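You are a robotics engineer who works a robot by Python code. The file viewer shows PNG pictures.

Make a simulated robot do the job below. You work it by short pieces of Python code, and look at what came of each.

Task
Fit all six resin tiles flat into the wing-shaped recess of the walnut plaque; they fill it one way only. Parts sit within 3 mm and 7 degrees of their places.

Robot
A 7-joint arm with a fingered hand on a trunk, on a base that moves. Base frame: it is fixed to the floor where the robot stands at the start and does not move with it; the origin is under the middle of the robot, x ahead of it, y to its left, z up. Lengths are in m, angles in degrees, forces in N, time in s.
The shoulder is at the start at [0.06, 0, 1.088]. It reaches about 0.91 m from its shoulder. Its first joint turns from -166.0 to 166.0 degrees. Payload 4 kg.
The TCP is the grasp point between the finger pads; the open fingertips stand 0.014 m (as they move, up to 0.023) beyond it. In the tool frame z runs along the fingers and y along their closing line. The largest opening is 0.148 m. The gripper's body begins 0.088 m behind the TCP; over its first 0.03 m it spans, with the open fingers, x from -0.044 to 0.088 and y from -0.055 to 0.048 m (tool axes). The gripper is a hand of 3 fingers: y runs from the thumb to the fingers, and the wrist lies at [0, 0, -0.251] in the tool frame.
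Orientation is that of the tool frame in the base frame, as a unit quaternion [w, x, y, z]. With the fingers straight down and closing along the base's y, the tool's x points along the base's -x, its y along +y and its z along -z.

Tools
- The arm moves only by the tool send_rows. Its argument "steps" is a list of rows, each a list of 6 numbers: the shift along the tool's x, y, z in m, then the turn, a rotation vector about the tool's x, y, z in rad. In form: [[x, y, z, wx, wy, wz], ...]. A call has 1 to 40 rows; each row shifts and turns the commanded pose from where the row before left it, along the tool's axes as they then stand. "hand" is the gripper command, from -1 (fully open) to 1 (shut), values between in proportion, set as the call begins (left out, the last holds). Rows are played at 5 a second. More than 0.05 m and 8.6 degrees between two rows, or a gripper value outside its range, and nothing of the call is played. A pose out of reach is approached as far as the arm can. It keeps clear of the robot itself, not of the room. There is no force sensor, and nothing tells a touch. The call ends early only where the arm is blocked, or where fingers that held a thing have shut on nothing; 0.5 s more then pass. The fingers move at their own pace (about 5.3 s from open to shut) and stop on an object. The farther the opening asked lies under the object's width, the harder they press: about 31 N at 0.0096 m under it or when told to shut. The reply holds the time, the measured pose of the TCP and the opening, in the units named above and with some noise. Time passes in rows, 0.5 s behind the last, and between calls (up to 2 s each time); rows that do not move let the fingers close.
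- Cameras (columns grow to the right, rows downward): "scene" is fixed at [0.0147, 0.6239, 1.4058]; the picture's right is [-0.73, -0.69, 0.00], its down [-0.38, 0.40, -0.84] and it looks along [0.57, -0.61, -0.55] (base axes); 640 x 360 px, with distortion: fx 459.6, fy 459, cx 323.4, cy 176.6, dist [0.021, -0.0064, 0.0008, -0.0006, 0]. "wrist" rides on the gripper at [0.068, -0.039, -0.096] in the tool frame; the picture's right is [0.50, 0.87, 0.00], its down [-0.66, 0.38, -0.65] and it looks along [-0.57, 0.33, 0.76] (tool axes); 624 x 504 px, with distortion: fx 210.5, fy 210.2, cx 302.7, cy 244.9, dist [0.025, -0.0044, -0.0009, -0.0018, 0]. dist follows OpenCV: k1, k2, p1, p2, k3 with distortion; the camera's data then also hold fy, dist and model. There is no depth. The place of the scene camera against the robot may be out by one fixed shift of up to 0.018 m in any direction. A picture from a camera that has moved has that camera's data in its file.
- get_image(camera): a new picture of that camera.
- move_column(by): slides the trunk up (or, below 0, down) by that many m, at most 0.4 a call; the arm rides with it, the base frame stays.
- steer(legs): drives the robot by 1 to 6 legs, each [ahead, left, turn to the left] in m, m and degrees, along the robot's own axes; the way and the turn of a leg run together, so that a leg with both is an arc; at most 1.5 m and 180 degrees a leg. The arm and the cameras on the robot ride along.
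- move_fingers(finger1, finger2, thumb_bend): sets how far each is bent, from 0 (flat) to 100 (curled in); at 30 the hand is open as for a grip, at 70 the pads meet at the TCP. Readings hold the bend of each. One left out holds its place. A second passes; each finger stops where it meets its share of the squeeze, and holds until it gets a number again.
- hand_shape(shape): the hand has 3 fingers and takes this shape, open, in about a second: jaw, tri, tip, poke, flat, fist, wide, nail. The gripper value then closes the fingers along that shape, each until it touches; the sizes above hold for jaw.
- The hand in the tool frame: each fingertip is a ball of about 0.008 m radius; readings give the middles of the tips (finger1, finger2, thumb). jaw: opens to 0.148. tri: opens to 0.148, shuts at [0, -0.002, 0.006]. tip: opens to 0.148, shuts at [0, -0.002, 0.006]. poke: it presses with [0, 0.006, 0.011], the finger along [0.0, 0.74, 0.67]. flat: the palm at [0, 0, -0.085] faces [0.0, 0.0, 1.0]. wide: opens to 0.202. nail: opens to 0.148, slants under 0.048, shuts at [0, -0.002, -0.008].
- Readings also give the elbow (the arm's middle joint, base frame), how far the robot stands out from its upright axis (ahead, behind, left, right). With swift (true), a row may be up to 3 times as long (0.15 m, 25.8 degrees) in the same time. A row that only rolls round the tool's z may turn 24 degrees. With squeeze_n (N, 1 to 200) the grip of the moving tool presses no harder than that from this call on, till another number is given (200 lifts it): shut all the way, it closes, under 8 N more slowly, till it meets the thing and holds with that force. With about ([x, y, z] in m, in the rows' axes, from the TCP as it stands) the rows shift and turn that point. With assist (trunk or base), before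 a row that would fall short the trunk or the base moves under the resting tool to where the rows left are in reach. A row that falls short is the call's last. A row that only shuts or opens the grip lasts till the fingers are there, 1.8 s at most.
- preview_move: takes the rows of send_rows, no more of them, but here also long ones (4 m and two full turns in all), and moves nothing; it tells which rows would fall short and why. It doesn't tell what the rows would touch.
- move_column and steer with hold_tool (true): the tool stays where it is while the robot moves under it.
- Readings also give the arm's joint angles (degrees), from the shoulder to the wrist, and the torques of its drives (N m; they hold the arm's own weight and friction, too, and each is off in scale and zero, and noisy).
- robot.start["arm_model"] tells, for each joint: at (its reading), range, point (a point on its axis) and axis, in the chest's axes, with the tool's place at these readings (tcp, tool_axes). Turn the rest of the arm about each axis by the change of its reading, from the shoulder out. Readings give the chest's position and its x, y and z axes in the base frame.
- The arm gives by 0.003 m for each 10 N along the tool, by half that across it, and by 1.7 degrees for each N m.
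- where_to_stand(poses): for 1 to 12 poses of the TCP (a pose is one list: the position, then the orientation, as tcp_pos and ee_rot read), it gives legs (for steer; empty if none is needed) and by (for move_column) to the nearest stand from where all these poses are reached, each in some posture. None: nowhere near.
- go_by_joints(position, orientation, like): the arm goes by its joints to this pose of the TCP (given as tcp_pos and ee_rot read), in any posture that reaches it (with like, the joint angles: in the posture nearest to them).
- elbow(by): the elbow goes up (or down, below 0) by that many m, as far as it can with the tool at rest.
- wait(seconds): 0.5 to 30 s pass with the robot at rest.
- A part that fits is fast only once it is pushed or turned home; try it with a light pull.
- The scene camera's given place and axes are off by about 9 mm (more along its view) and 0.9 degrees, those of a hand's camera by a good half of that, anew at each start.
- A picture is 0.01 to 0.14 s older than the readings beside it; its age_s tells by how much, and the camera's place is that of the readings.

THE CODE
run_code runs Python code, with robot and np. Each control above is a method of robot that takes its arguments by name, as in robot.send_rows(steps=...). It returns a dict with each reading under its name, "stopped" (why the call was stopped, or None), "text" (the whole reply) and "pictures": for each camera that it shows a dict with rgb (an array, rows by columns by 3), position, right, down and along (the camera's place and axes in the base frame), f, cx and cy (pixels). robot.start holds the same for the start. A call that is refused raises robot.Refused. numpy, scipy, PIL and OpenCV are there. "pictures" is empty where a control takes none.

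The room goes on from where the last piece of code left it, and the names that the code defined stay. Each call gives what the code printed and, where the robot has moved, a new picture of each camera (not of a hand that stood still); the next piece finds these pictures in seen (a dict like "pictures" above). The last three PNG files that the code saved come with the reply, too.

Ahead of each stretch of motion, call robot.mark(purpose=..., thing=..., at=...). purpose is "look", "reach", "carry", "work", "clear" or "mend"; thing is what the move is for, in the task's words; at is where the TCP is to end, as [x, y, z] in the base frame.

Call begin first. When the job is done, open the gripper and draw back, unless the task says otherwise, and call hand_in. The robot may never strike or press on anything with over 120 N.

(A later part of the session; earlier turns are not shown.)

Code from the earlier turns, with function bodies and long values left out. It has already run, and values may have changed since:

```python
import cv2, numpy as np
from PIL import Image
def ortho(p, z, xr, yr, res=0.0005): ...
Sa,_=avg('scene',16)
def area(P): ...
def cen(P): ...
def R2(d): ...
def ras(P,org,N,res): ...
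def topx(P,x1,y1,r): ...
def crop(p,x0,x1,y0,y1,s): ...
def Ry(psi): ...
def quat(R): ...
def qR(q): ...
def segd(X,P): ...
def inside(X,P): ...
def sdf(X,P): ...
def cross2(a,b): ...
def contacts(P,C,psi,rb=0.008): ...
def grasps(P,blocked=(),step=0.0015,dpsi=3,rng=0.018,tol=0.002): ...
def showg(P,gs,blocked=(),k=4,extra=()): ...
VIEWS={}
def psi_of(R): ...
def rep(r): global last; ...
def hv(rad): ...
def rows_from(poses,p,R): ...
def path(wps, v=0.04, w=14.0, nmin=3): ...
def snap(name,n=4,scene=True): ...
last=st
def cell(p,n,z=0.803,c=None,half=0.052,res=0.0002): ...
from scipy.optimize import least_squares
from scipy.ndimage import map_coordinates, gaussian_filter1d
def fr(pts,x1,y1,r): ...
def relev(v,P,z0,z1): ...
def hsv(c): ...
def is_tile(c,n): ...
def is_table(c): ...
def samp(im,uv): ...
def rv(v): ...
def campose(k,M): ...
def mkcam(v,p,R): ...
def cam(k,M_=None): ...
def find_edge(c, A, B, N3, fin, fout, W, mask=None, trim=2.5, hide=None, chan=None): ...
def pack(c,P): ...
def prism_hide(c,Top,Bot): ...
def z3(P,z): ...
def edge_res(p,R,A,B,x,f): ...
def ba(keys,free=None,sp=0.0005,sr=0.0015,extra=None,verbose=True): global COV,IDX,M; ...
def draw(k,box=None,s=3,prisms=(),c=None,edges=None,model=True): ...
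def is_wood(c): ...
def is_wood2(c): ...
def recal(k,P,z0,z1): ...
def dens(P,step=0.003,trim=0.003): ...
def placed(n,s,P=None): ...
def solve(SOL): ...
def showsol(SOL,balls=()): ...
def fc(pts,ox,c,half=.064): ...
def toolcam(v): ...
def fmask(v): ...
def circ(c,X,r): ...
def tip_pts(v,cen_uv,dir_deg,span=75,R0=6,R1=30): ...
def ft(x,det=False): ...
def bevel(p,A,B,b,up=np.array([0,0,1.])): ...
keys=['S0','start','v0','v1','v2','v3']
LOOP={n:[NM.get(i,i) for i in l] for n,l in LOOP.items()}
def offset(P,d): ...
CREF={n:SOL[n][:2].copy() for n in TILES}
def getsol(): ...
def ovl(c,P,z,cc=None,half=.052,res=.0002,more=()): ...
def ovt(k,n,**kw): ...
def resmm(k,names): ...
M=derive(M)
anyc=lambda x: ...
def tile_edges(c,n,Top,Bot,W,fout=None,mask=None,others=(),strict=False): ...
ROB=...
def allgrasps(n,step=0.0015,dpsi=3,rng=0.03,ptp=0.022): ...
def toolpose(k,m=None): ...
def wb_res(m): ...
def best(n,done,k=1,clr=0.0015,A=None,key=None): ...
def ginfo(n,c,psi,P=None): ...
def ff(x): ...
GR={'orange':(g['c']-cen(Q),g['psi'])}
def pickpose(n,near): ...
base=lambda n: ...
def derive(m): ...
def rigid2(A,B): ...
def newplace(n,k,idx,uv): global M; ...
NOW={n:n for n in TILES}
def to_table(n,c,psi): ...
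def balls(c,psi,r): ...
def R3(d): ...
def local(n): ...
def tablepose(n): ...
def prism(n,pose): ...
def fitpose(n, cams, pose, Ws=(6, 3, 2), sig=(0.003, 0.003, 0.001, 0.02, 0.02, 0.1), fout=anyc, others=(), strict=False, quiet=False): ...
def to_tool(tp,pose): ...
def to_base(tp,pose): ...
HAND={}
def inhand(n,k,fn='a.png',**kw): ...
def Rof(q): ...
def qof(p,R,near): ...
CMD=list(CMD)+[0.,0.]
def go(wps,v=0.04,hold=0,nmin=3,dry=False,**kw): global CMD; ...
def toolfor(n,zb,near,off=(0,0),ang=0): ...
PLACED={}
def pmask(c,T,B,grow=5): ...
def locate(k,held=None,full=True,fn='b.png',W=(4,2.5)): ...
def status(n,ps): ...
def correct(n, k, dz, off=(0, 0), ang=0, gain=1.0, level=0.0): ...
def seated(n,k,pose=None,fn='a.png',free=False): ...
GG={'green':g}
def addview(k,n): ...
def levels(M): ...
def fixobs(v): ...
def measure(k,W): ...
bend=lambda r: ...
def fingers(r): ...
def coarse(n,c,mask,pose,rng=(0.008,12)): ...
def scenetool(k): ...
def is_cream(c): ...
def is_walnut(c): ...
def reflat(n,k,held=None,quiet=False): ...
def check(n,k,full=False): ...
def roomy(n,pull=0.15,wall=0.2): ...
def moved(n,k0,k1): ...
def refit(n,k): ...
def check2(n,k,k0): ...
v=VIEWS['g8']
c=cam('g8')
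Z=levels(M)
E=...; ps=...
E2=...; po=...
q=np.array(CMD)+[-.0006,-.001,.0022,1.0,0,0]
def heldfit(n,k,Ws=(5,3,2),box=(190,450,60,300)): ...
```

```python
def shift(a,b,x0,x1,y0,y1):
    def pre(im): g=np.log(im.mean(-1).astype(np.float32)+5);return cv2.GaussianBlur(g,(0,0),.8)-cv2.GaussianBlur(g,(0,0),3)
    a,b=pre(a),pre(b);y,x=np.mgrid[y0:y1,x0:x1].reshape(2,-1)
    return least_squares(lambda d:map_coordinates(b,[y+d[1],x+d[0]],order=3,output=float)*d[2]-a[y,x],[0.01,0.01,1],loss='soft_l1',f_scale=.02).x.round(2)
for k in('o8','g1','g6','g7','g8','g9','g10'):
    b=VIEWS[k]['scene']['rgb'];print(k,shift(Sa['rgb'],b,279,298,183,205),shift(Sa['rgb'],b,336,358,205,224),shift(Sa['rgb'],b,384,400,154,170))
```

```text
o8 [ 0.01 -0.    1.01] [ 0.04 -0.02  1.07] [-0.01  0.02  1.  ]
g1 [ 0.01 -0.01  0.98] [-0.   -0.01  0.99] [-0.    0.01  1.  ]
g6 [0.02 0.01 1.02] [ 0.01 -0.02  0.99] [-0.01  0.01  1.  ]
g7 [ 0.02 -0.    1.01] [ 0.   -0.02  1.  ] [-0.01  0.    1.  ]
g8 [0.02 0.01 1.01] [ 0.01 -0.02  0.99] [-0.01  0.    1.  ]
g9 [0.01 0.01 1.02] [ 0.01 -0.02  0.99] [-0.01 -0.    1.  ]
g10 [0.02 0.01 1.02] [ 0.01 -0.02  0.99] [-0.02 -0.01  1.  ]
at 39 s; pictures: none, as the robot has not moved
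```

```python
def locate(k,held=None,full=True,fn='b.png',W=(8,4,2.5)):
    global ROB
    v=VIEWS[k];v['fm']=fmask(v);m=v['fm'].copy()
    if held: m|=pmask(toolcam(v),*prism(held,HAND[held]))
    for n,ps in PLACED.items(): m|=pmask(cam(k),*prism(n,ps),7)
    v['mask']=m;v['tiles']=list(NOW.values())
    for w in W:
        ROB=w*w*(4 if w>3 else 1);measure(k,w);ba([k],free=['d_'+k],verbose=False,sp=.002 if w>3 else .0008,sr=.005 if w>3 else .0015)
    ROB=4
    if full:
        if k not in keys: keys.append(k)
        ba(keys,extra=wb_res,verbose=1,sp=.0006)
    else: ba([k],free=['d_'+k],verbose=1,sp=.0008)
    tp=toolpose(k);q=qof(*tp,v['cmd'][3]);print('tool',q.round(4),'-cmd',((q-v['cmd'])*[1e3,1e3,1e3,1,1,1]).round(2))
    pr=[prism(n,ps) for n,ps in PLACED.items()]+([prism(held,to_base(tp,HAND[held]))] if held else [])
    if fn: draw(k,(0,624,0,340),2,pr).save(fn)
    return q
PLACED['green']=(np.r_[CREF['green'],levels(M)[3]],np.eye(3));locate('g10',None,False);seated('green','g10');reflat('orange','g10')
zt=levels(M)[3]+M['z'][1]
Image.fromarray(ovl(cam('g10'),prism('green',PLACED['green'])[0][:,:2],zt,(0.635,-0.11),.06,.00012,[(prism('orange',PLACED['orange'])[0][:,:2],(255,255,255))])).save('c.png')
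```

```text
bias [-0.11  0.09  0.01 -0.22 -0.06 -0.02 -0.02 -0.09]
g10 44 med 0.072 rms 0.18 [-0.8 -1.1 -0.3 -0.1  1.1  0.3]
tool [   0.6047   -0.0969    0.8262 -219.0506   -4.1076    3.978 ] -cmd [-1.44  1.36  1.05  0.21 -0.03  0.39]
green change mm/deg [ 1.69  1.2   2.27 -2.77 -0.67  2.16] +- [0.11 0.12 0.26 0.92 0.55 0.33] n 16 med 0.16 max 0.44
green: off [1.69 1.2 ] turn 2.18 up [-0.013  0.048  0.999] bottom over floor 0.5..4.2 wall -0.35 orange -2.66
green change mm/deg [-1.58 -0.18  0.    0.    0.   -1.48] +- [0.06 0.07 0.   0.   0.   0.1 ] n 15 med 0.13 max 0.34
green: off [0.11 0.96] turn 0.70 up [ 0. -0.  1.] bottom over floor 0.0..0.0 wall 1.05 orange -0.31
orange change mm/deg [ 0.52  0.38 -0.   -0.   -0.   -0.1 ] +- [0.03 0.05 0.   0.   0.   0.07] n 20 med 0.21 max 1.29
orange: off [0.27 0.71] turn -0.50 up [-0. -0.  1.] bottom over floor -0.0..-0.0 wall 0.45 green 0.27
at 39 s; pictures: b.png, a.png, c.png
```

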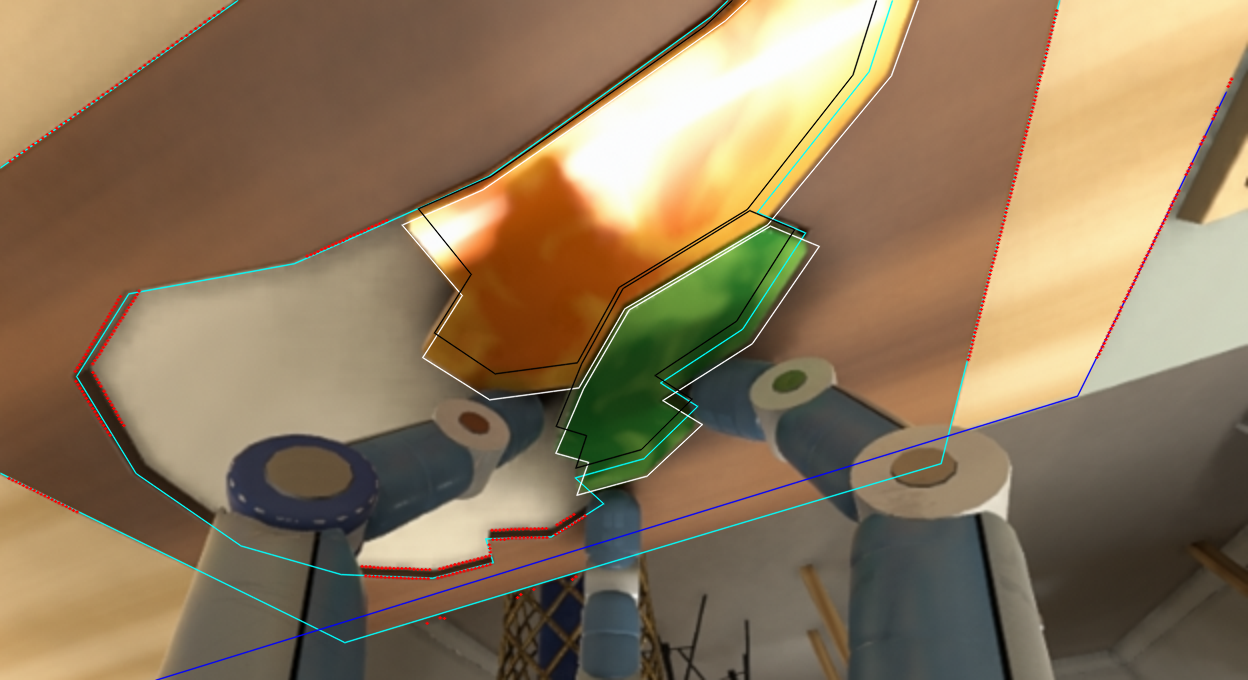

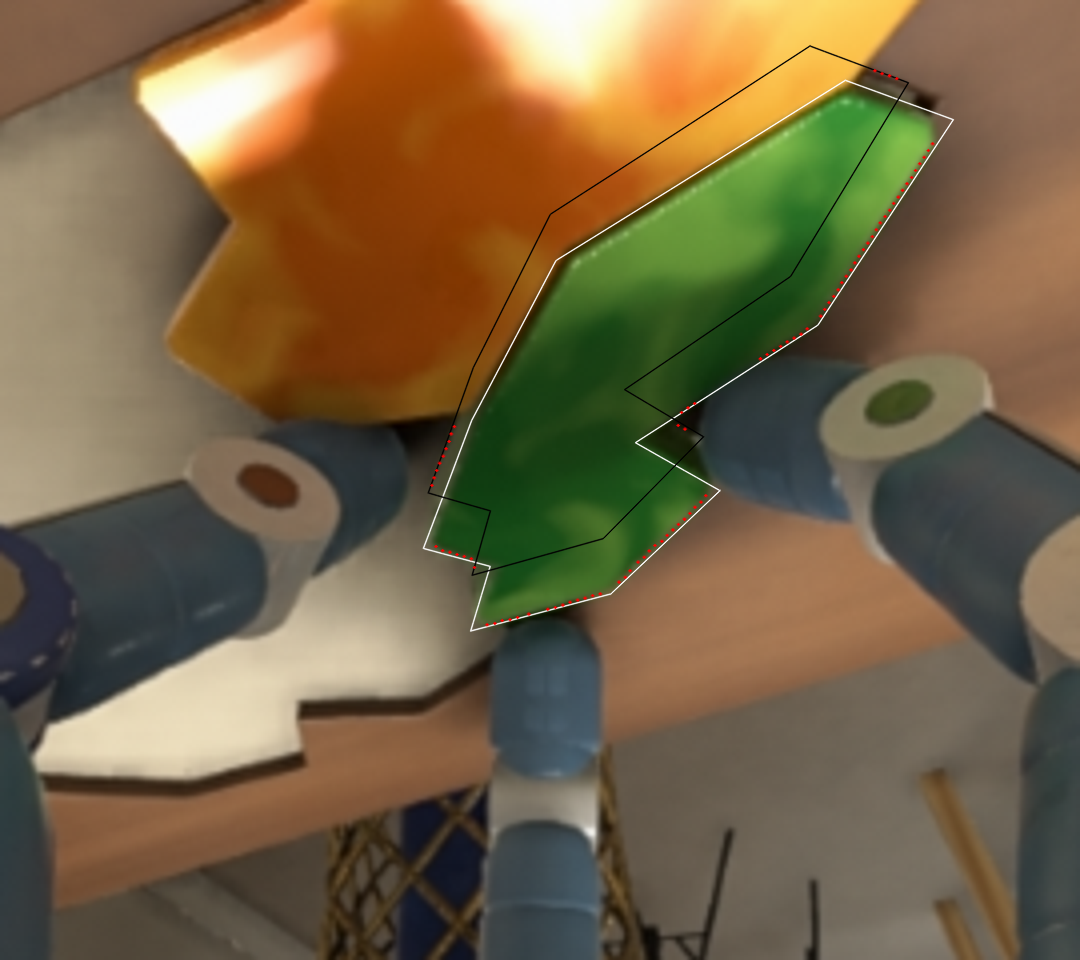

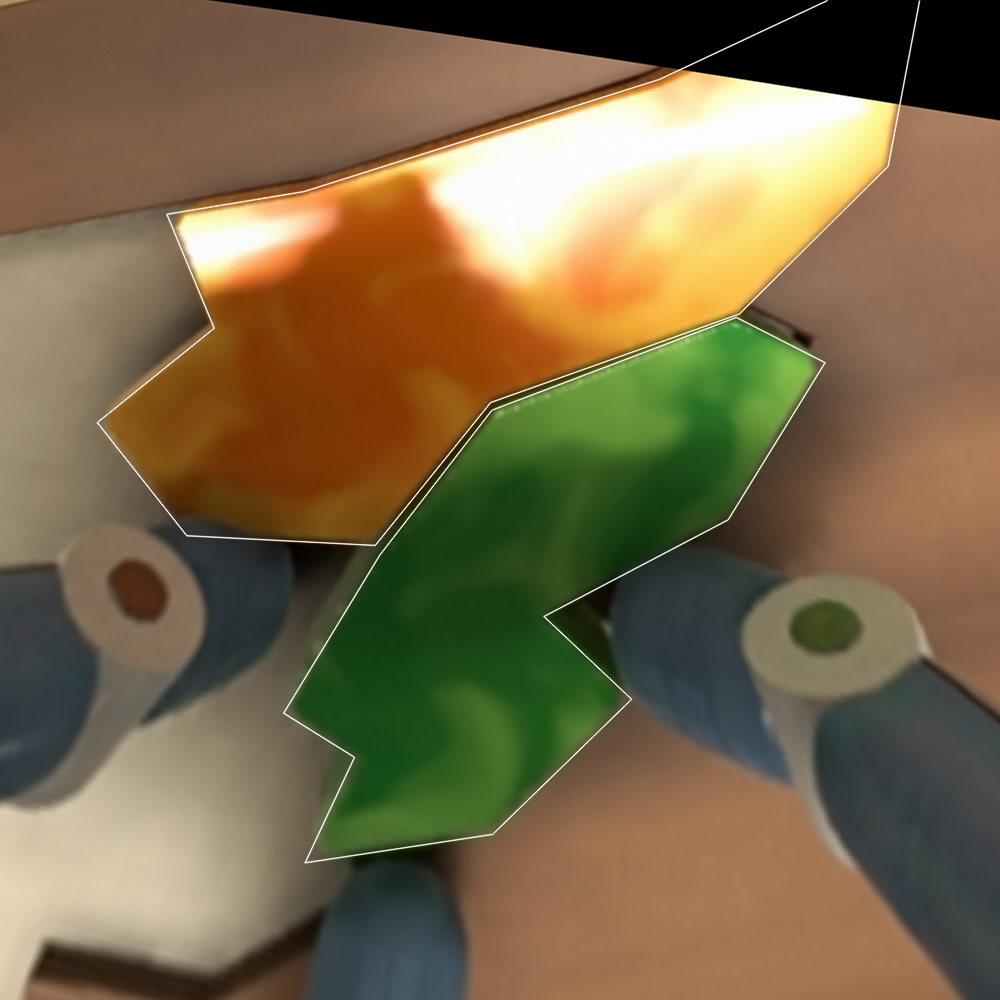

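```python
def fermat(X):
    from scipy.optimize import minimize
    c=minimize(lambda c:np.linalg.norm(X*1e3-c,axis=1).sum(),X.mean(0)*1e3,method='Nelder-Mead',options=dict(xatol=1e-4,fatol=1e-9)).x*1e-3
    return c,np.degrees(np.arctan2(*(X[2]-c)[::-1]))-270
def onedge(n,i,s):
    Q=M['Q_'+n];a,b=Q[i],Q[(i+1)%len(Q)];L=np.linalg.norm(b-a);u=(b-a)/L;return a+u*(s if s>=0 else L+s)+0.008*np.array([-u[1],u[0]])
print(np.linalg.norm(np.diff(M['Q_teal'],axis=0,append=M['Q_teal'][:1]),axis=1).round(4))
X=np.array([onedge('teal',10,-.003),onedge('teal',1,-.006),onedge('teal',5,.004)])
c,psi=fermat(X);g=ginfo('teal',c,psi)
for m in PLACED: print(m,(sdf(g['X'],prism(m,PLACED[m])[0][:,:2])-.008).round(4))
Image.fromarray(showg(M['Q_teal'],[g],[prism(m,PLACED[m])[0][:,:2] for m in PLACED],k=1,extra=[M['rim']])).resize((760,760)).save('a.png')
GR['teal']=(g['c']-cen(M['Q_teal']),g['psi']);GG['teal']=g;print(pickpose('teal',-130))
```

```text
[0.0253 0.0237 0.0162 0.014  0.0237 0.0293 0.0222 0.0223 0.0101 0.0142 0.016 ]
orange [0.0386 0.0658 0.0176]
green [0.0021 0.0386 0.0285]
0 [ 0.5842 -0.0676] -241.81179298448023 [31.4 28.8 39.8] [28. 20. 12.] 2.7 0.0
(array([ 0.77769297, -0.1077121 ]), np.float64(-130.87663201984583))
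at 39 s; pictures: a.png
```

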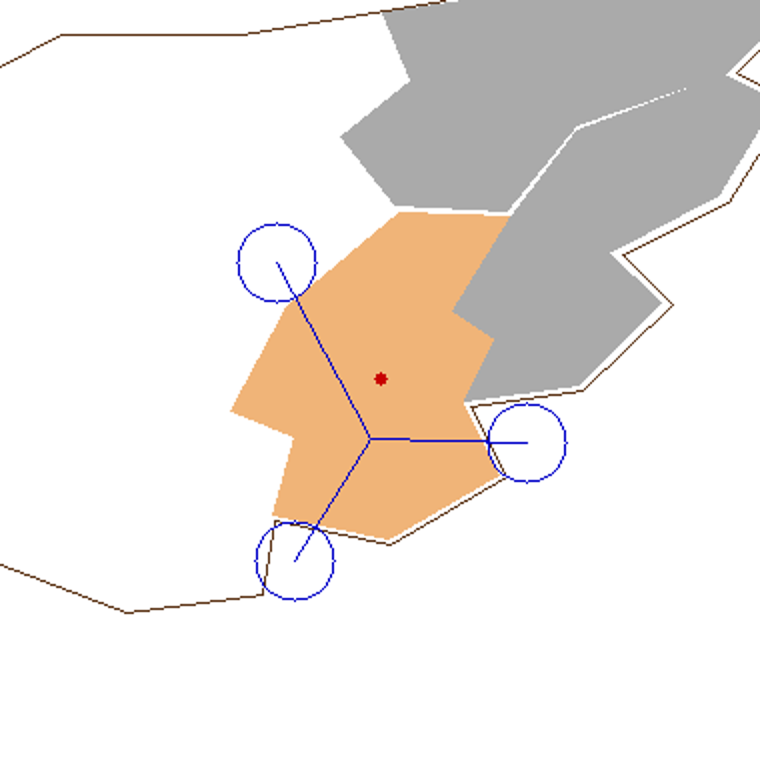

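```python
X=np.array([onedge('teal',10,-.0023),onedge('teal',1,-.009),onedge('teal',5,.004)])
c,psi=fermat(X);g=ginfo('teal',c,psi);print(g['r'],g['ang'],psi)
GR['teal']=(g['c']-cen(M['Q_teal']),g['psi']);GG['teal']=g;c,psi=pickpose('teal',-130)
up=np.array(CMD);up[2]=0.85;up[:2]+=[-.001,.001]
wps=[up,((CMD[0]+c[0])/2,(CMD[1]+c[1])/2,0.868,(CMD[3]+psi)/2,-2,2),(c[0]-.01,c[1],0.848,psi-4),(c[0],c[1],0.828,psi)]
go(wps,dry=True)
robot.mark(purpose='reach',thing='teal resin tile',at=[*map(float,c),0.807])
go(wps)
addview('t1','teal')
```

```text
[0.02989335 0.02754033 0.04181096] [27.04959363 18.71983061 10.60566779] -240.53980144344243
18 every row is in reach
fingertips at the last pose, as now bent (base frame): [[0.813, -0.092, 0.82], [0.779, -0.13, 0.82], [0.758, -0.09, 0.82]]
rows 18 cmd [0.7798, -0.1083, 0.828, -129.6046, 0.0, 0.0]
t 43.4 stop None tcp [0.7799, -0.1076, 0.8271] psi -129.69 z [-0.0027  0.001  -1.    ] w 0.0392 bend [54.0, 61.0, 61.0] 
 tips [[0.032, 0.0188, 0.0062], [-0.0216, 0.012, 0.0064], [-0.0006, -0.0254, 0.0053]] 
 q [5.0, 59.5, -14.2, 66.0, 14.7, 56.4, 19.0] tau [-0.16, -19.73, -1.38, -4.62, 0.08, -0.06, -0.01] chest [0.1408, 0.0203, 1.0878]
he [  1.4   -1.14   6.81 -10.92  -3.62  -2.18] +- [0.26 0.5  0.6  0.8  0.8  0.91]
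sc [-18.04   6.79   8.87   6.24   9.01   9.51] +- [1.2  1.12 1.1  1.39 1.22 1.11]
z [790.17  12.88 809.54   4.12  -0.12] +- [0.82 0.19 0.78 0.08 0.3 ]
bev [0.5  0.77] +- [0.25 0.3 ]
gap [0.38 0.07 0.68] +- [0.06 0.11 0.06]
bias [-0.12  0.1   0.02 -0.23 -0.07 -0.04 -0.02 -0.06]
t1 34 med 0.075 rms 1.4 [-1.3 -0.8  0.6 -1.8  0.5  0.1]
tool [   0.7801   -0.1079    0.8274 -129.5694   -0.1008    0.1063] -cmd [ 0.24  0.38 -0.63  0.04 -0.1   0.11]
t1 teal 0t:-0.4(30) 1t:-0.4(30) 2t:-0.3(16) 3t:-0.6(4) 4t:-0.1(2) 5t:-0.2(47) 6b:-0.1(20) 7t:2.6(19) 8b:-0.2(11) 9t:2.7(5) 10b:-0.2(15)
pick (array([ 0.78028367, -0.10835629]), np.float64(-129.77788097474942))
at 43 s; pictures: scene, wrist, b.png
```

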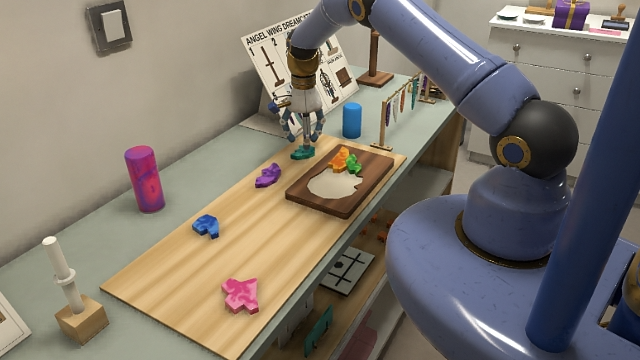

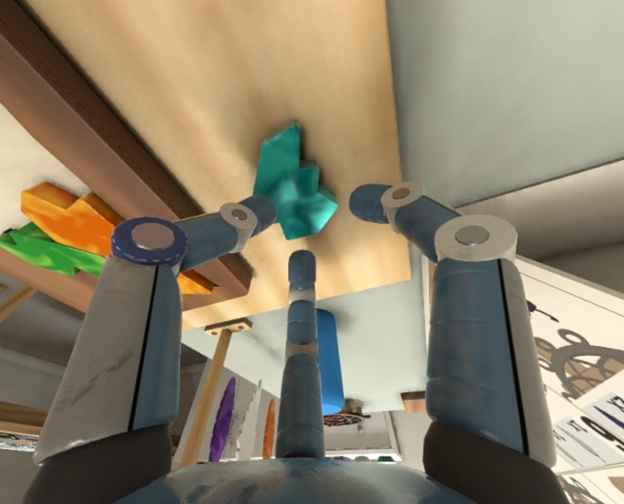

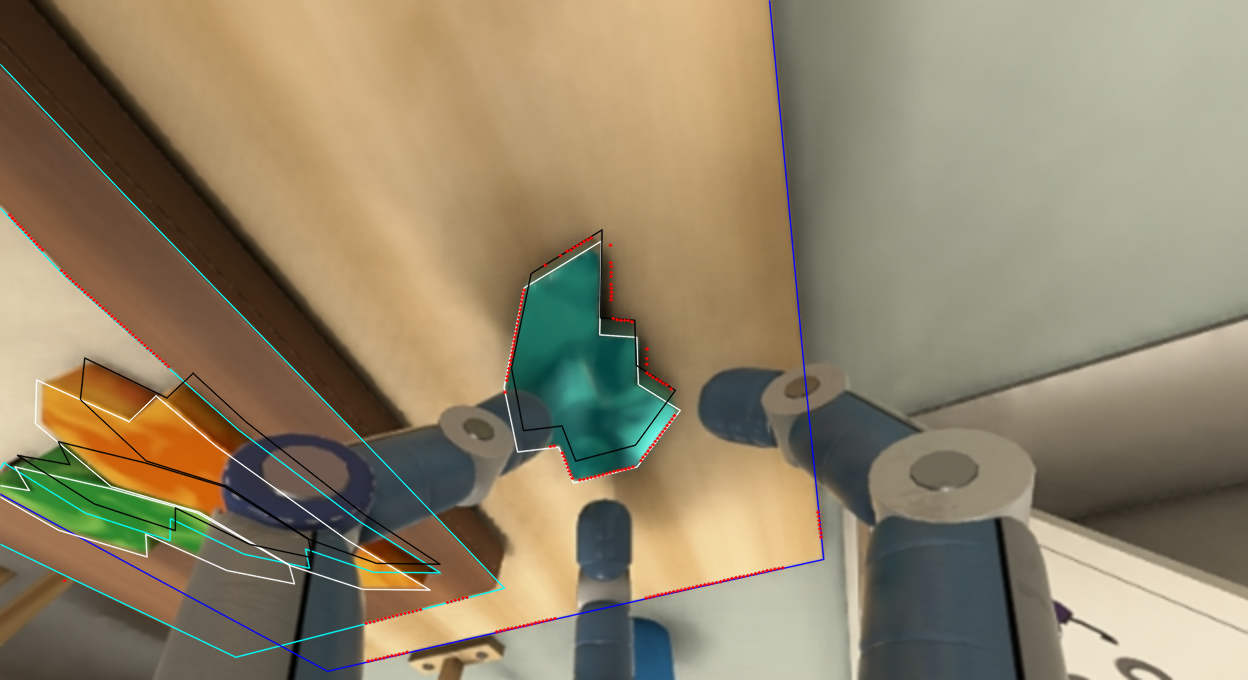

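```python
_te=tile_edges
def tile_edges(c,n,Top,Bot,W,fout=None,mask=None,others=(),strict=False):
    return _te(c,n,Top,Bot,W,fout or (anyc if mask is not None else None),mask,others,strict)
for k in keys: measure(k,1.2 if k in('S0','start','v0') else 2)
ba(keys,extra=wb_res,sp=.0006,verbose=1);resmm('t1',['teal'])
g=ginfo('teal',GR['teal'][0]+cen(M['Q_teal']),GR['teal'][1]);GG['teal']=g;print(g['r'],g['ang'])
fingers(g['r']+.004)
def descend(n,k,h=0.0028):
    c,psi=pickpose(n,CMD[3]);e=qof(*toolpose(k),CMD[3])-CMD;print('err',e.round(4))
    go([(c[0]-e[0]*.7,c[1]-e[1]*.7,M['z'][0]+.014+h-.5*e[2]-.0002,psi)],v=0.01)
descend('teal','t1')
snap('t2');locate('t2',None,False,W=(4,2.5));resmm('t2',['teal'])
HAND['teal']=to_tool(toolpose('t2'),tablepose('teal'));q=qof(*toolpose('t2'),CMD[3])
gg=ginfo('teal',q[:2],q[3],M['teal']);print(gg['r'],gg['ang'])
def gripfit(n,k):
    v=snap(k);v['fm']=v['mask']=fmask(v);HAND[n]=coarse(n,toolcam(v),v['mask'],HAND[n]);inhand(n,k,Ws=(5,3,2),sig=(3e-3,3e-3,2e-3,.05,.05,.1))
    L=(np.array(v['read']['fingertips'])-HAND[n][0])@HAND[n][1];g=dict(GG[n]);g['X']=L[:,:2]+CREF[n]
    Image.fromarray(showg(M['Q_'+n],[g],[prism(m,p)[0][:,:2] for m,p in PLACED.items()],k=1)).save('c.png')
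    for m in PLACED: print(' room to',m,(sdf(g['X'],prism(m,PLACED[m])[0][:,:2])*1e3-8).round(1))
if len([e for e in VIEWS['t2']['edges'] if e[0]=='teal'])>=5:
    fingers(gg['r']-[.005,.005,.0045]);gripfit('teal','t3')
```

```text
he [  1.41  -1.15   6.68 -11.27  -3.64  -2.29] +- [0.26 0.5  0.6  0.8  0.8  0.91]
sc [-18.08   6.97   9.02   6.5    9.05   9.49] +- [1.2  1.12 1.1  1.39 1.22 1.11]
z [790.32  12.87 809.66   4.11  -0.07] +- [0.81 0.19 0.78 0.08 0.3 ]
bev [0.39 0.71] +- [0.25 0.3 ]
gap [0.39 0.09 0.68] +- [0.06 0.11 0.06]
bias [-0.11  0.11 -0.02 -0.21 -0.07 -0.03 -0.02 -0.05]
t1 34 med 0.082 rms 0.12 [-1.1 -0.8  0.8 -1.7  0.4 -0.8]
t1 teal 0t:-0.3(31) 1t:-0.4(29) 2t:-0.3(16) 3t:-0.6(3) 5t:-0.2(47) 6b:-0.1(20) 7b:-0.2(28) 8b:-0.2(11) 9t:-0.1(13) 10b:-0.2(16)
[0.0299131  0.02752636 0.04169912] [27.258191   18.59002466 11.13095643]
t 44.6 stop None tcp [0.7801, -0.1076, 0.8273] psi -129.69 z [-0.0009  0.0018 -1.    ] w 0.054 bend [56.0, 57.0, 50.0] 
 tips [[0.0291, 0.0166, 0.0062], [-0.026, 0.016, 0.0047], [0.0001, -0.0455, 0.006]] 
 q [5.0, 59.4, -14.2, 66.0, 14.7, 56.3, 19.0] tau [-0.22, -19.45, -1.44, -4.85, 0.03, 0.02, -0.02] chest [0.1409, 0.0203, 1.0878]
err [ 0.0003  0.0004 -0.0005 -0.0115 -0.0958  0.098 ]
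rows 4 cmd [0.7801, -0.1087, 0.8071, -129.5526, 0.0, 0.0]
t 45.6 stop None tcp [0.7802, -0.1073, 0.807] psi -129.69 z [-0.0027  0.001  -1.    ] w 0.0547 bend [56.0, 57.0, 49.0] 
 tips [[0.0291, 0.0166, 0.0062], [-0.026, 0.016, 0.0047], [0.0001, -0.0455, 0.006]] 
 q [5.2, 61.6, -13.9, 65.5, 15.0, 54.6, 18.9] tau [-0.46, -20.01, -1.36, -4.29, 0.03, -0.05, -0.03] chest [0.1409, 0.0204, 1.0878]
bias [-0.11  0.11 -0.02 -0.21 -0.07 -0.03 -0.02 -0.05]
t2 32 med 0.054 rms 0.12 [ 0.  -1.5 -0.9 -1.5 -1.1  0.6]
tool [   0.7807   -0.1081    0.807  -129.6024   -0.1034    0.0273] -cmd [ 0.59  0.66 -0.16 -0.05 -0.1   0.03]
t2 teal 0t:-0.4(20) 1t:-0.5(15) 2t:-0.3(17) 3t:-0.7(20) 4t:-0.3(31) 5t:-0.2(51) 6b:-0.1(24) 7b:-0.0(35) 8b:-0.3(16) 9t:-0.1(13) 10b:-0.2(16)
[0.02934866 0.02784502 0.04186535] [27.3080098  18.63984346 11.18077523]
t 46.9 stop None tcp [0.7802, -0.1072, 0.807] psi -129.69 z [-0.0027  0.001  -1.    ] w 0.0411 bend [60.0, 59.0, 53.0] 
 tips [[0.0222, 0.013, 0.0054], [-0.0228, 0.013, 0.0072], [0.0003, -0.038, 0.0058]] 
 q [5.2, 61.6, -13.9, 65.6, 15.0, 54.6, 18.9] tau [-0.24, -19.62, -1.38, -4.71, 0.04, -0.01, -0.02] chest [0.1409, 0.0204, 1.0878]
coarse [-3.5 -0.7 -1. ]
teal change mm/deg [ 2.13 -0.64  0.46 -1.31 -0.26 -1.71] +- [0.11 0.09 0.2  0.34 0.48 0.09] n 21 med 0.06 max 0.37
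 tips: off the side [5.3 5.6 5.9] height [10.3  9.5 10.8] tile up in tool [-0.0235 -0.0071 -0.9997]
0 [ 0.5832 -0.0695] -240.53980144344243 [29.9 27.5 41.7] [27. 19. 11.] 2.6 0.0
 room to orange [36.5 63.3 18.8]
 room to green [-0.4 34.5 27.2]
at 47 s; pictures: scene, wrist, b.png, a.png, c.png
```

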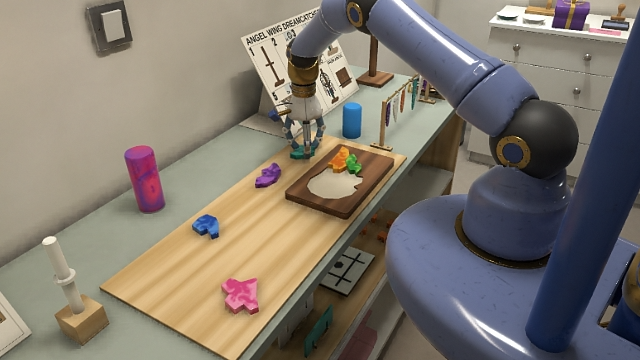

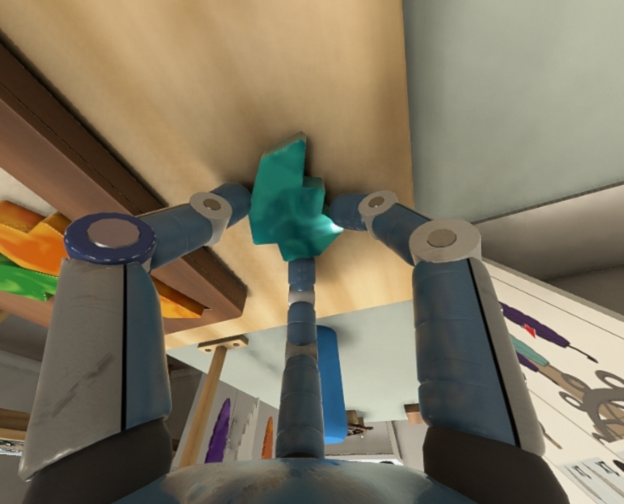

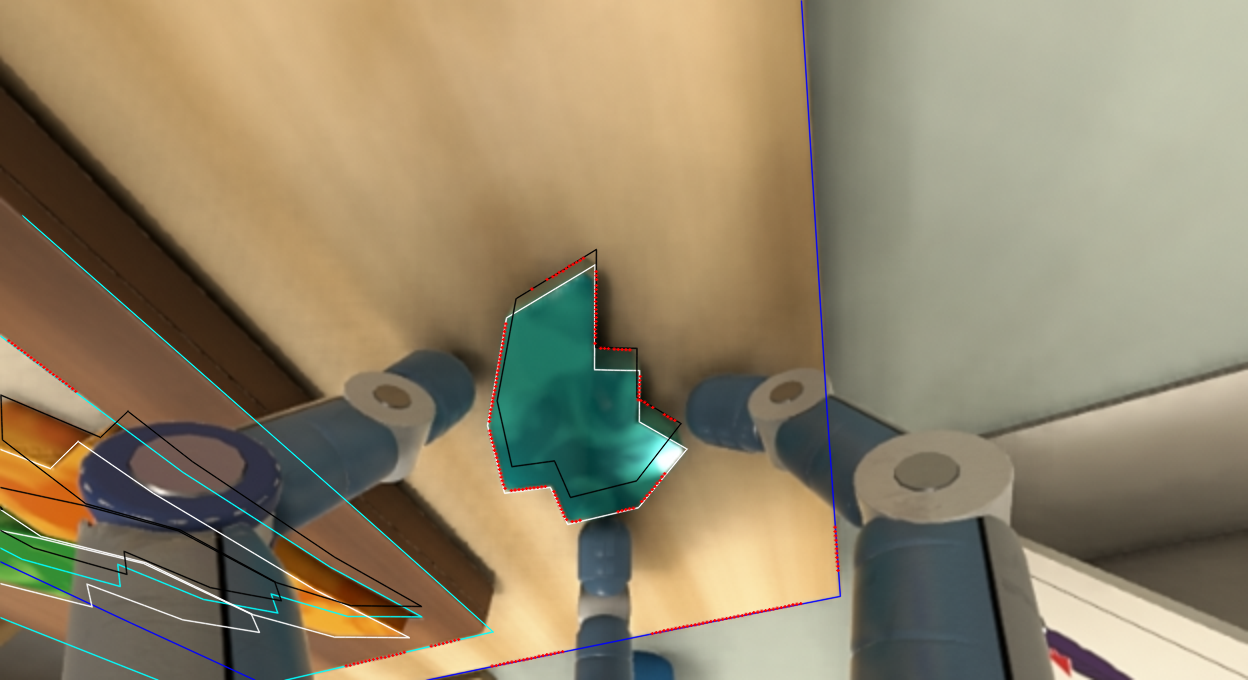

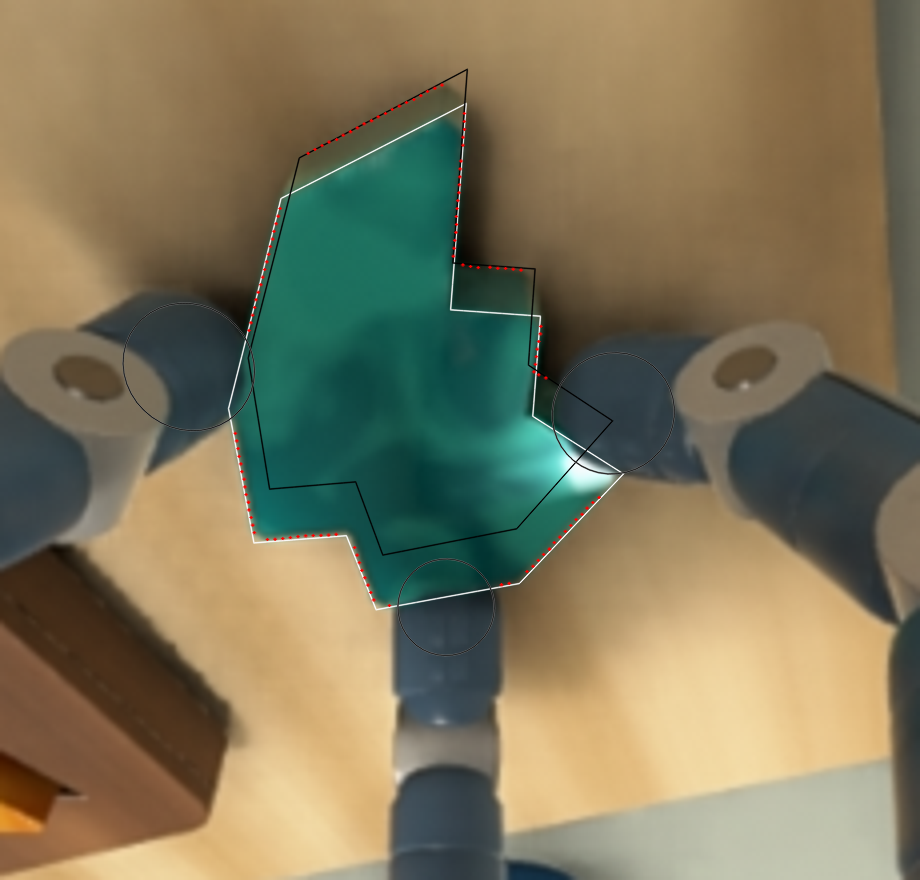

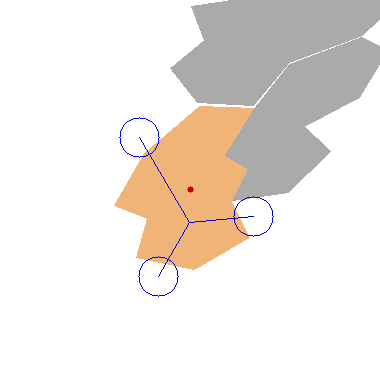

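```python
for m in PLACED: PLACED[m]=(np.r_[PLACED[m][0][:2],levels(M)[3]],PLACED[m][1])
TG=roomy('teal',pull=.05)
def carry(n,near,off,mid=None,zc=0.862):
    Z=levels(M);q=toolfor(n,Z[3]+M['z'][1]+0.006,near,off,TG[1]);q[4:]*=.6;a=np.array(CMD);print(q)
    w1=a+(q-a)*.02;w1[2]=0.836;w2=a+(q-a)*.45;w2[2]=zc;w3=a+(q-a)*.92;w3[2]=q[2]+.009
    robot.mark(purpose='carry',thing=n+' resin tile',at=[float(q[0]),float(q[1]),0.825])
    Q=path([a,w1,w2,w3,q],0.04,8.);txt=robot.preview_move(steps=rows_from([(x[:3],Rof(x)) for x in Q],a[:3],Rof(a)))['text'];print(txt)
    if 'every row' in txt: go([w1,w2,w3,q]);del NOW[n]
carry('teal',-240,TG[0]+[0,.0007])
check('teal','t4',True)
```

```text
roomy [ 0.36  1.7  -0.82]
teal: off [0.36 1.7 ] turn -0.82 up [ 0. -0.  1.] bottom over floor 0.0..0.0 wall 1.08 orange 1.09 green 0.84
[   0.58513678   -0.06692397    0.84071767 -238.7027469     0.81922863    0.21055298]
every row is in reach
fingertips at the last pose, as now bent (base frame): [[0.586, -0.092, 0.834], [0.562, -0.053, 0.834], [0.617, -0.046, 0.835]]
rows 19 cmd [0.5851, -0.0669, 0.8407, -238.7027, 0.8192, 0.2106]
t 51.0 stop None tcp [0.5847, -0.066, 0.8397] psi 121.34 z [-0.0028  0.0154 -0.9999] w 0.0409 bend [60.0, 59.0, 55.0] 
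 tips [[0.0221, 0.014, 0.0065], [-0.0238, 0.0146, 0.0064], [0.0005, -0.0368, 0.0063]] 
 q [-19.2, 38.0, -39.1, 119.7, 41.6, 37.0, 99.9] tau [-0.58, -13.2, -3.24, -3.09, 0.03, -0.01, -0.02] chest [0.141, 0.0203, 1.088]
teal change mm/deg [-0.91 -0.46 -0.42 -0.44  0.44 -0.77] +- [0.1  0.09 0.18 0.31 0.37 0.11] n 21 med 0.17 max 0.51
 tips: off the side [5.6 6.8 5.6] height [ 9.3 10.6 11. ] tile up in tool [-0.0258 -0.0177 -0.9995]
he [  1.34  -1.08   6.79 -11.11  -3.69  -2.22] +- [0.24 0.49 0.58 0.77 0.78 0.89]
sc [-18.28   6.96   9.13   6.53   9.26   9.57] +- [1.18 1.11 1.09 1.39 1.19 1.09]
z [790.3   12.87 809.66   4.13  -0.08] +- [0.81 0.19 0.78 0.07 0.28]
bev [0.41 0.71] +- [0.25 0.3 ]
gap [0.39 0.1  0.67] +- [0.06 0.11 0.05]
bias [-0.12  0.11  0.01 -0.22 -0.07 -0.03 -0.02 -0.05]
t4 37 med 0.042 rms 0.09 [-0.2  0.3 -0.4 -0.1 -0.5  0.6]
tool [   0.5857   -0.0659    0.8413 -238.682     0.7744    0.1793] -cmd [ 0.59  1.03  0.55  0.02 -0.04 -0.03]
teal: off [0.13 2.83] turn -2.15 up [0.002 0.014 1.   ] bottom over floor 18.8..19.6 wall 0.48 orange 1.43 green 0.98
at 51 s; pictures: scene, wrist, a.png, b.png
```

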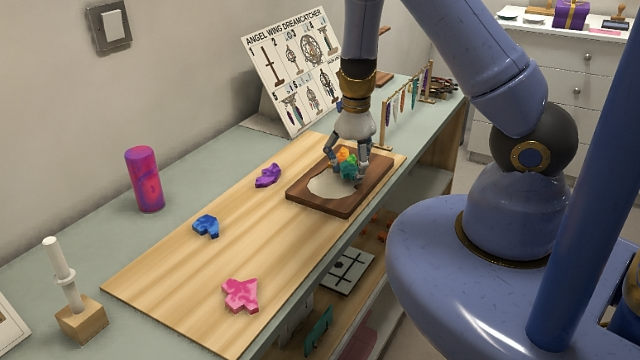

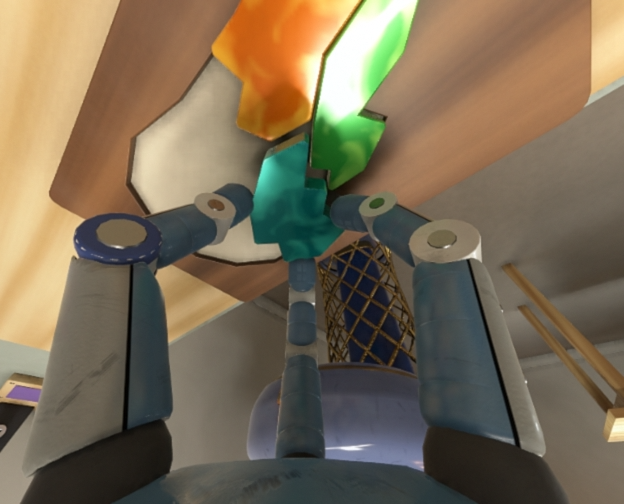

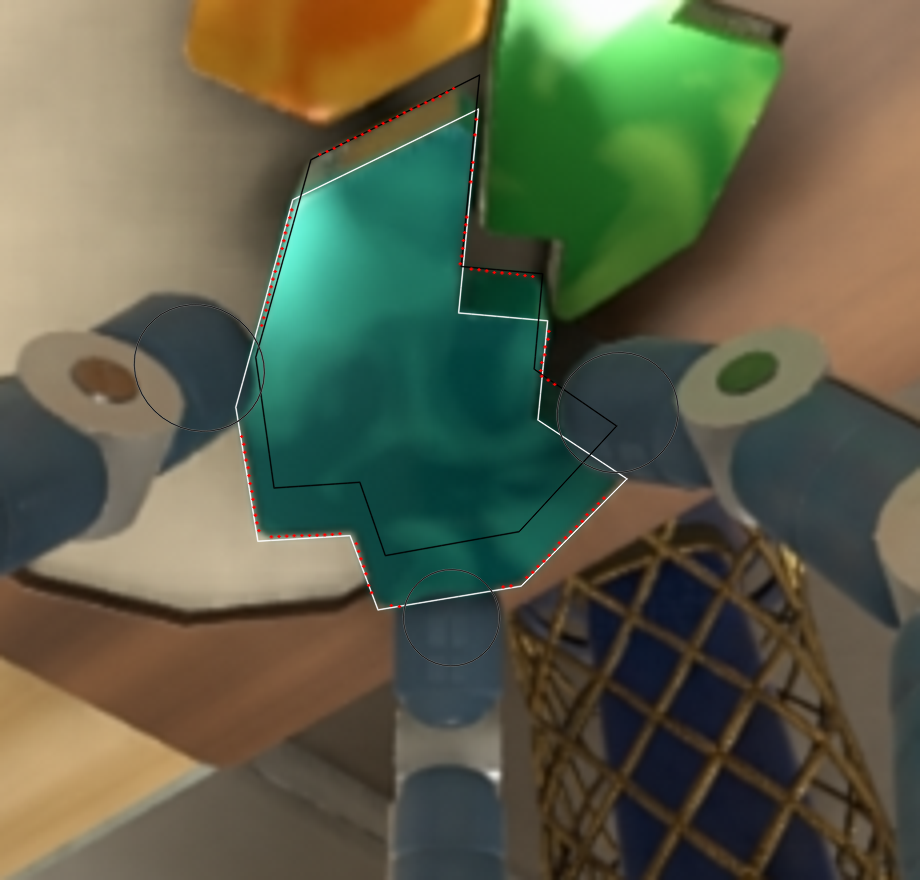

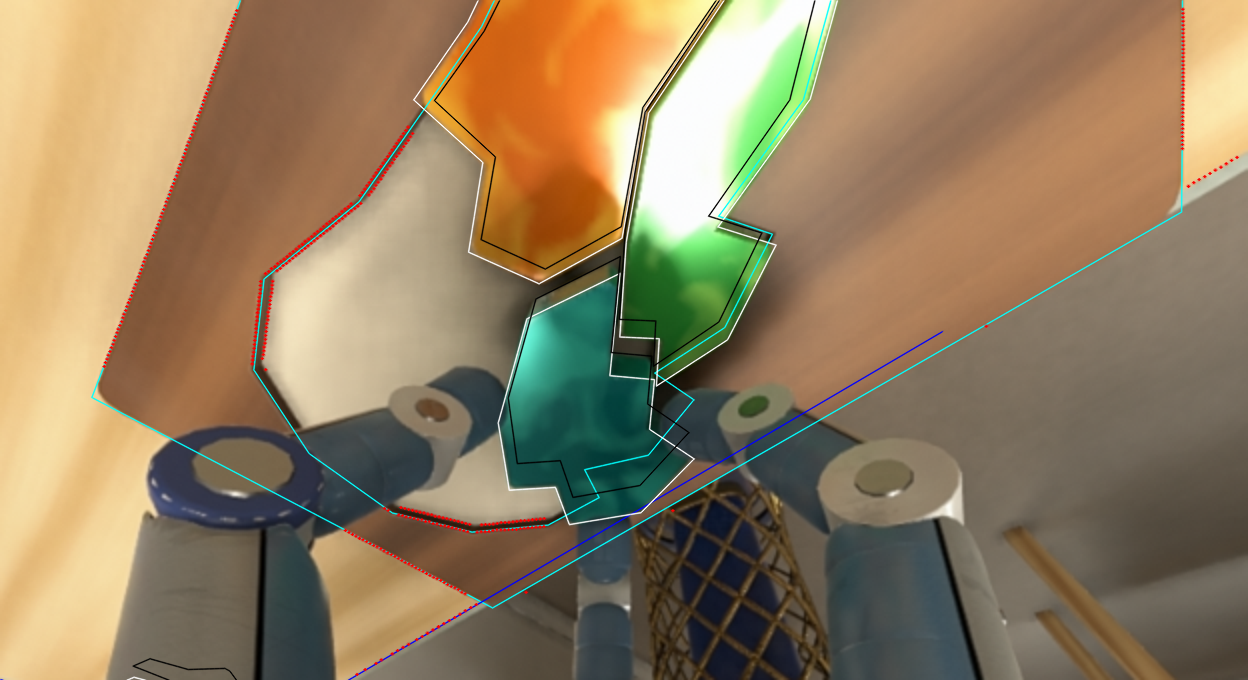

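```python
OUT=set(range(22))|{37,38,39};INREC=False
def tile_edges(c,n,Top,Bot,W,fout=None,mask=None,others=(),strict=False):
    e=_te(c,n,Top,Bot,W,fout or (anyc if mask is not None else None),mask,others,strict)
    Z=levels(M)
    if Z[3]-.003<Bot[:,2].mean()<Z[3]+.004:
        L=LOOP[base(n)];e=[x for x in e if x[2]==1 or not(L[x[1]] in OUT and L[(x[1]+1)%len(L)] in OUT)]
    return e
E=reflat('orange','t4','teal')+reflat('green','t4','teal');TG=roomy('teal',pull=.1)
draw('t4',(190,430,0,270),4,[prism(m,p) for m,p in PLACED.items()],edges=E,model=False).save('a.png')
L=(np.array(last['fingertips'])-HAND['teal'][0])@HAND['teal'][1];print(sdf(L[:,:2]@R2(TG[1]).T+CREF['teal']+TG[0],prism('green',PLACED['green'])[0][:,:2]))
```

```text
orange change mm/deg [-0.06 -0.12  0.    0.    0.    0.47] +- [0.1  0.05 0.   0.   0.   0.17] n 12 med 0.22 max 0.4
orange: off [0.21 0.6 ] turn -0.02 up [-0. -0.  1.] bottom over floor 0.0..0.0 wall 0.71 green 0.34
green change mm/deg [-0.28  0.09  0.   -0.   -0.    0.49] +- [0.05 0.08 0.   0.   0.   0.13] n 12 med 0.14 max 0.27
green: off [-0.17  1.05] turn 1.18 up [ 0. -0.  1.] bottom over floor 0.0..0.0 wall 0.46 orange 0.32
roomy [ 0.01  1.28 -0.62]
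teal: off [0.01 1.28] turn -0.62 up [ 0. -0.  1.] bottom over floor 0.0..0.0 wall 0.83 orange 1.04 green 0.47
[0.00673543 0.04409084 0.03654437]
at 51 s; pictures: a.png
```

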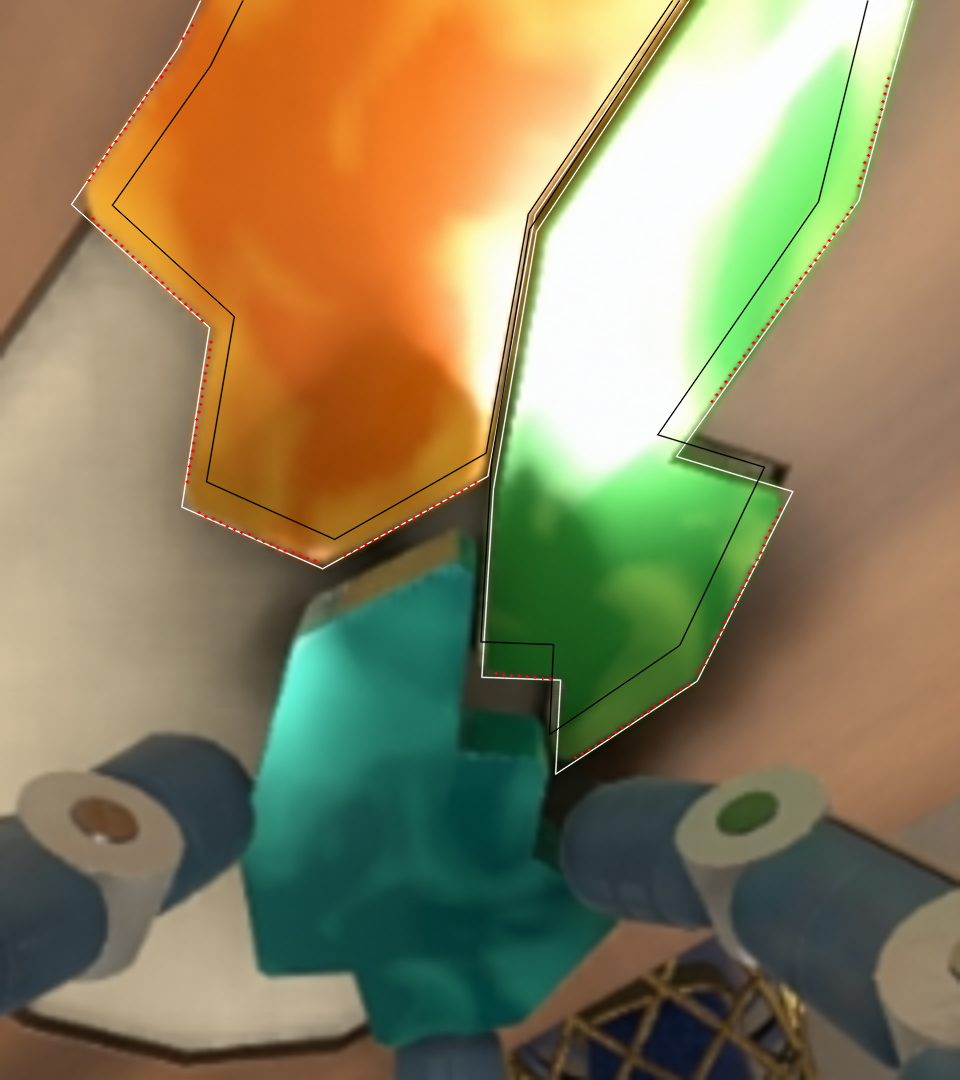

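```python
n='teal'
go([correct(n,'t4',-0.004,[0,.0021],-.6,level=.7),correct(n,'t4',-0.009,[0,.002],-.5,level=.7),correct(n,'t4',-0.0102,[.0004,.0007],0,level=.7)],v=0.003)
check2('teal','t5','t4');reflat('green','t5','teal');reflat('orange','t5','teal');
```

```text
rows 6 cmd [0.5853, -0.0696, 0.8305, -236.5493, 1.3692, 0.1763]
t 52.5 stop None tcp [0.5838, -0.0698, 0.8281] psi 123.03 z [-0.0045  0.0252 -0.9997] w 0.0409 bend [60.0, 59.0, 55.0] 
 tips [[0.0221, 0.014, 0.0065], [-0.0238, 0.0146, 0.0064], [0.0005, -0.0368, 0.0063]] 
 q [-16.4, 39.3, -36.7, 119.4, 43.0, 36.0, 96.2] tau [-0.17, -13.12, -2.75, -3.08, 0.08, 0.05, -0.05] chest [0.1409, 0.0203, 1.088]
bias [-0.12  0.11  0.01 -0.22 -0.07 -0.03 -0.02 -0.05]
t5 45 med 0.054 rms 0.14 [-0.7 -0.1  1.3 -0.8 -0.6 -0.2]
tool [   0.5856   -0.069     0.8295 -236.927     1.4179    0.2506] -cmd [ 0.27  0.59 -1.06 -0.38  0.05  0.07]
moved in hand px,px,deg [0.02 0.09 0.04 0.97]
teal: off [0.03 0.21] turn -0.40 up [0.003 0.003 1.   ] bottom over floor 7.3..7.5 wall 1.09 orange 0.97 green -0.12
ball bottoms over rim [4.7 5.8 5.9]
green change mm/deg [ 0.13  0.06 -0.   -0.    0.    0.04] +- [0.07 0.11 0.   0.   0.   0.13] n 10 med 0.19 max 0.32
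green: off [-0.05  1.1 ] turn 1.22 up [0. 0. 1.] bottom over floor -0.0..-0.0 wall 0.57 orange 0.17
orange change mm/deg [0.15 0.05 0.   0.   0.   0.09] +- [0.1  0.05 0.   0.   0.   0.17] n 9 med 0.16 max 0.41
orange: off [0.37 0.64] turn 0.07 up [-0. -0.  1.] bottom over floor 0.0..0.0 wall 0.47 green 0.38
at 53 s; pictures: scene, wrist, b.png, a.png
```

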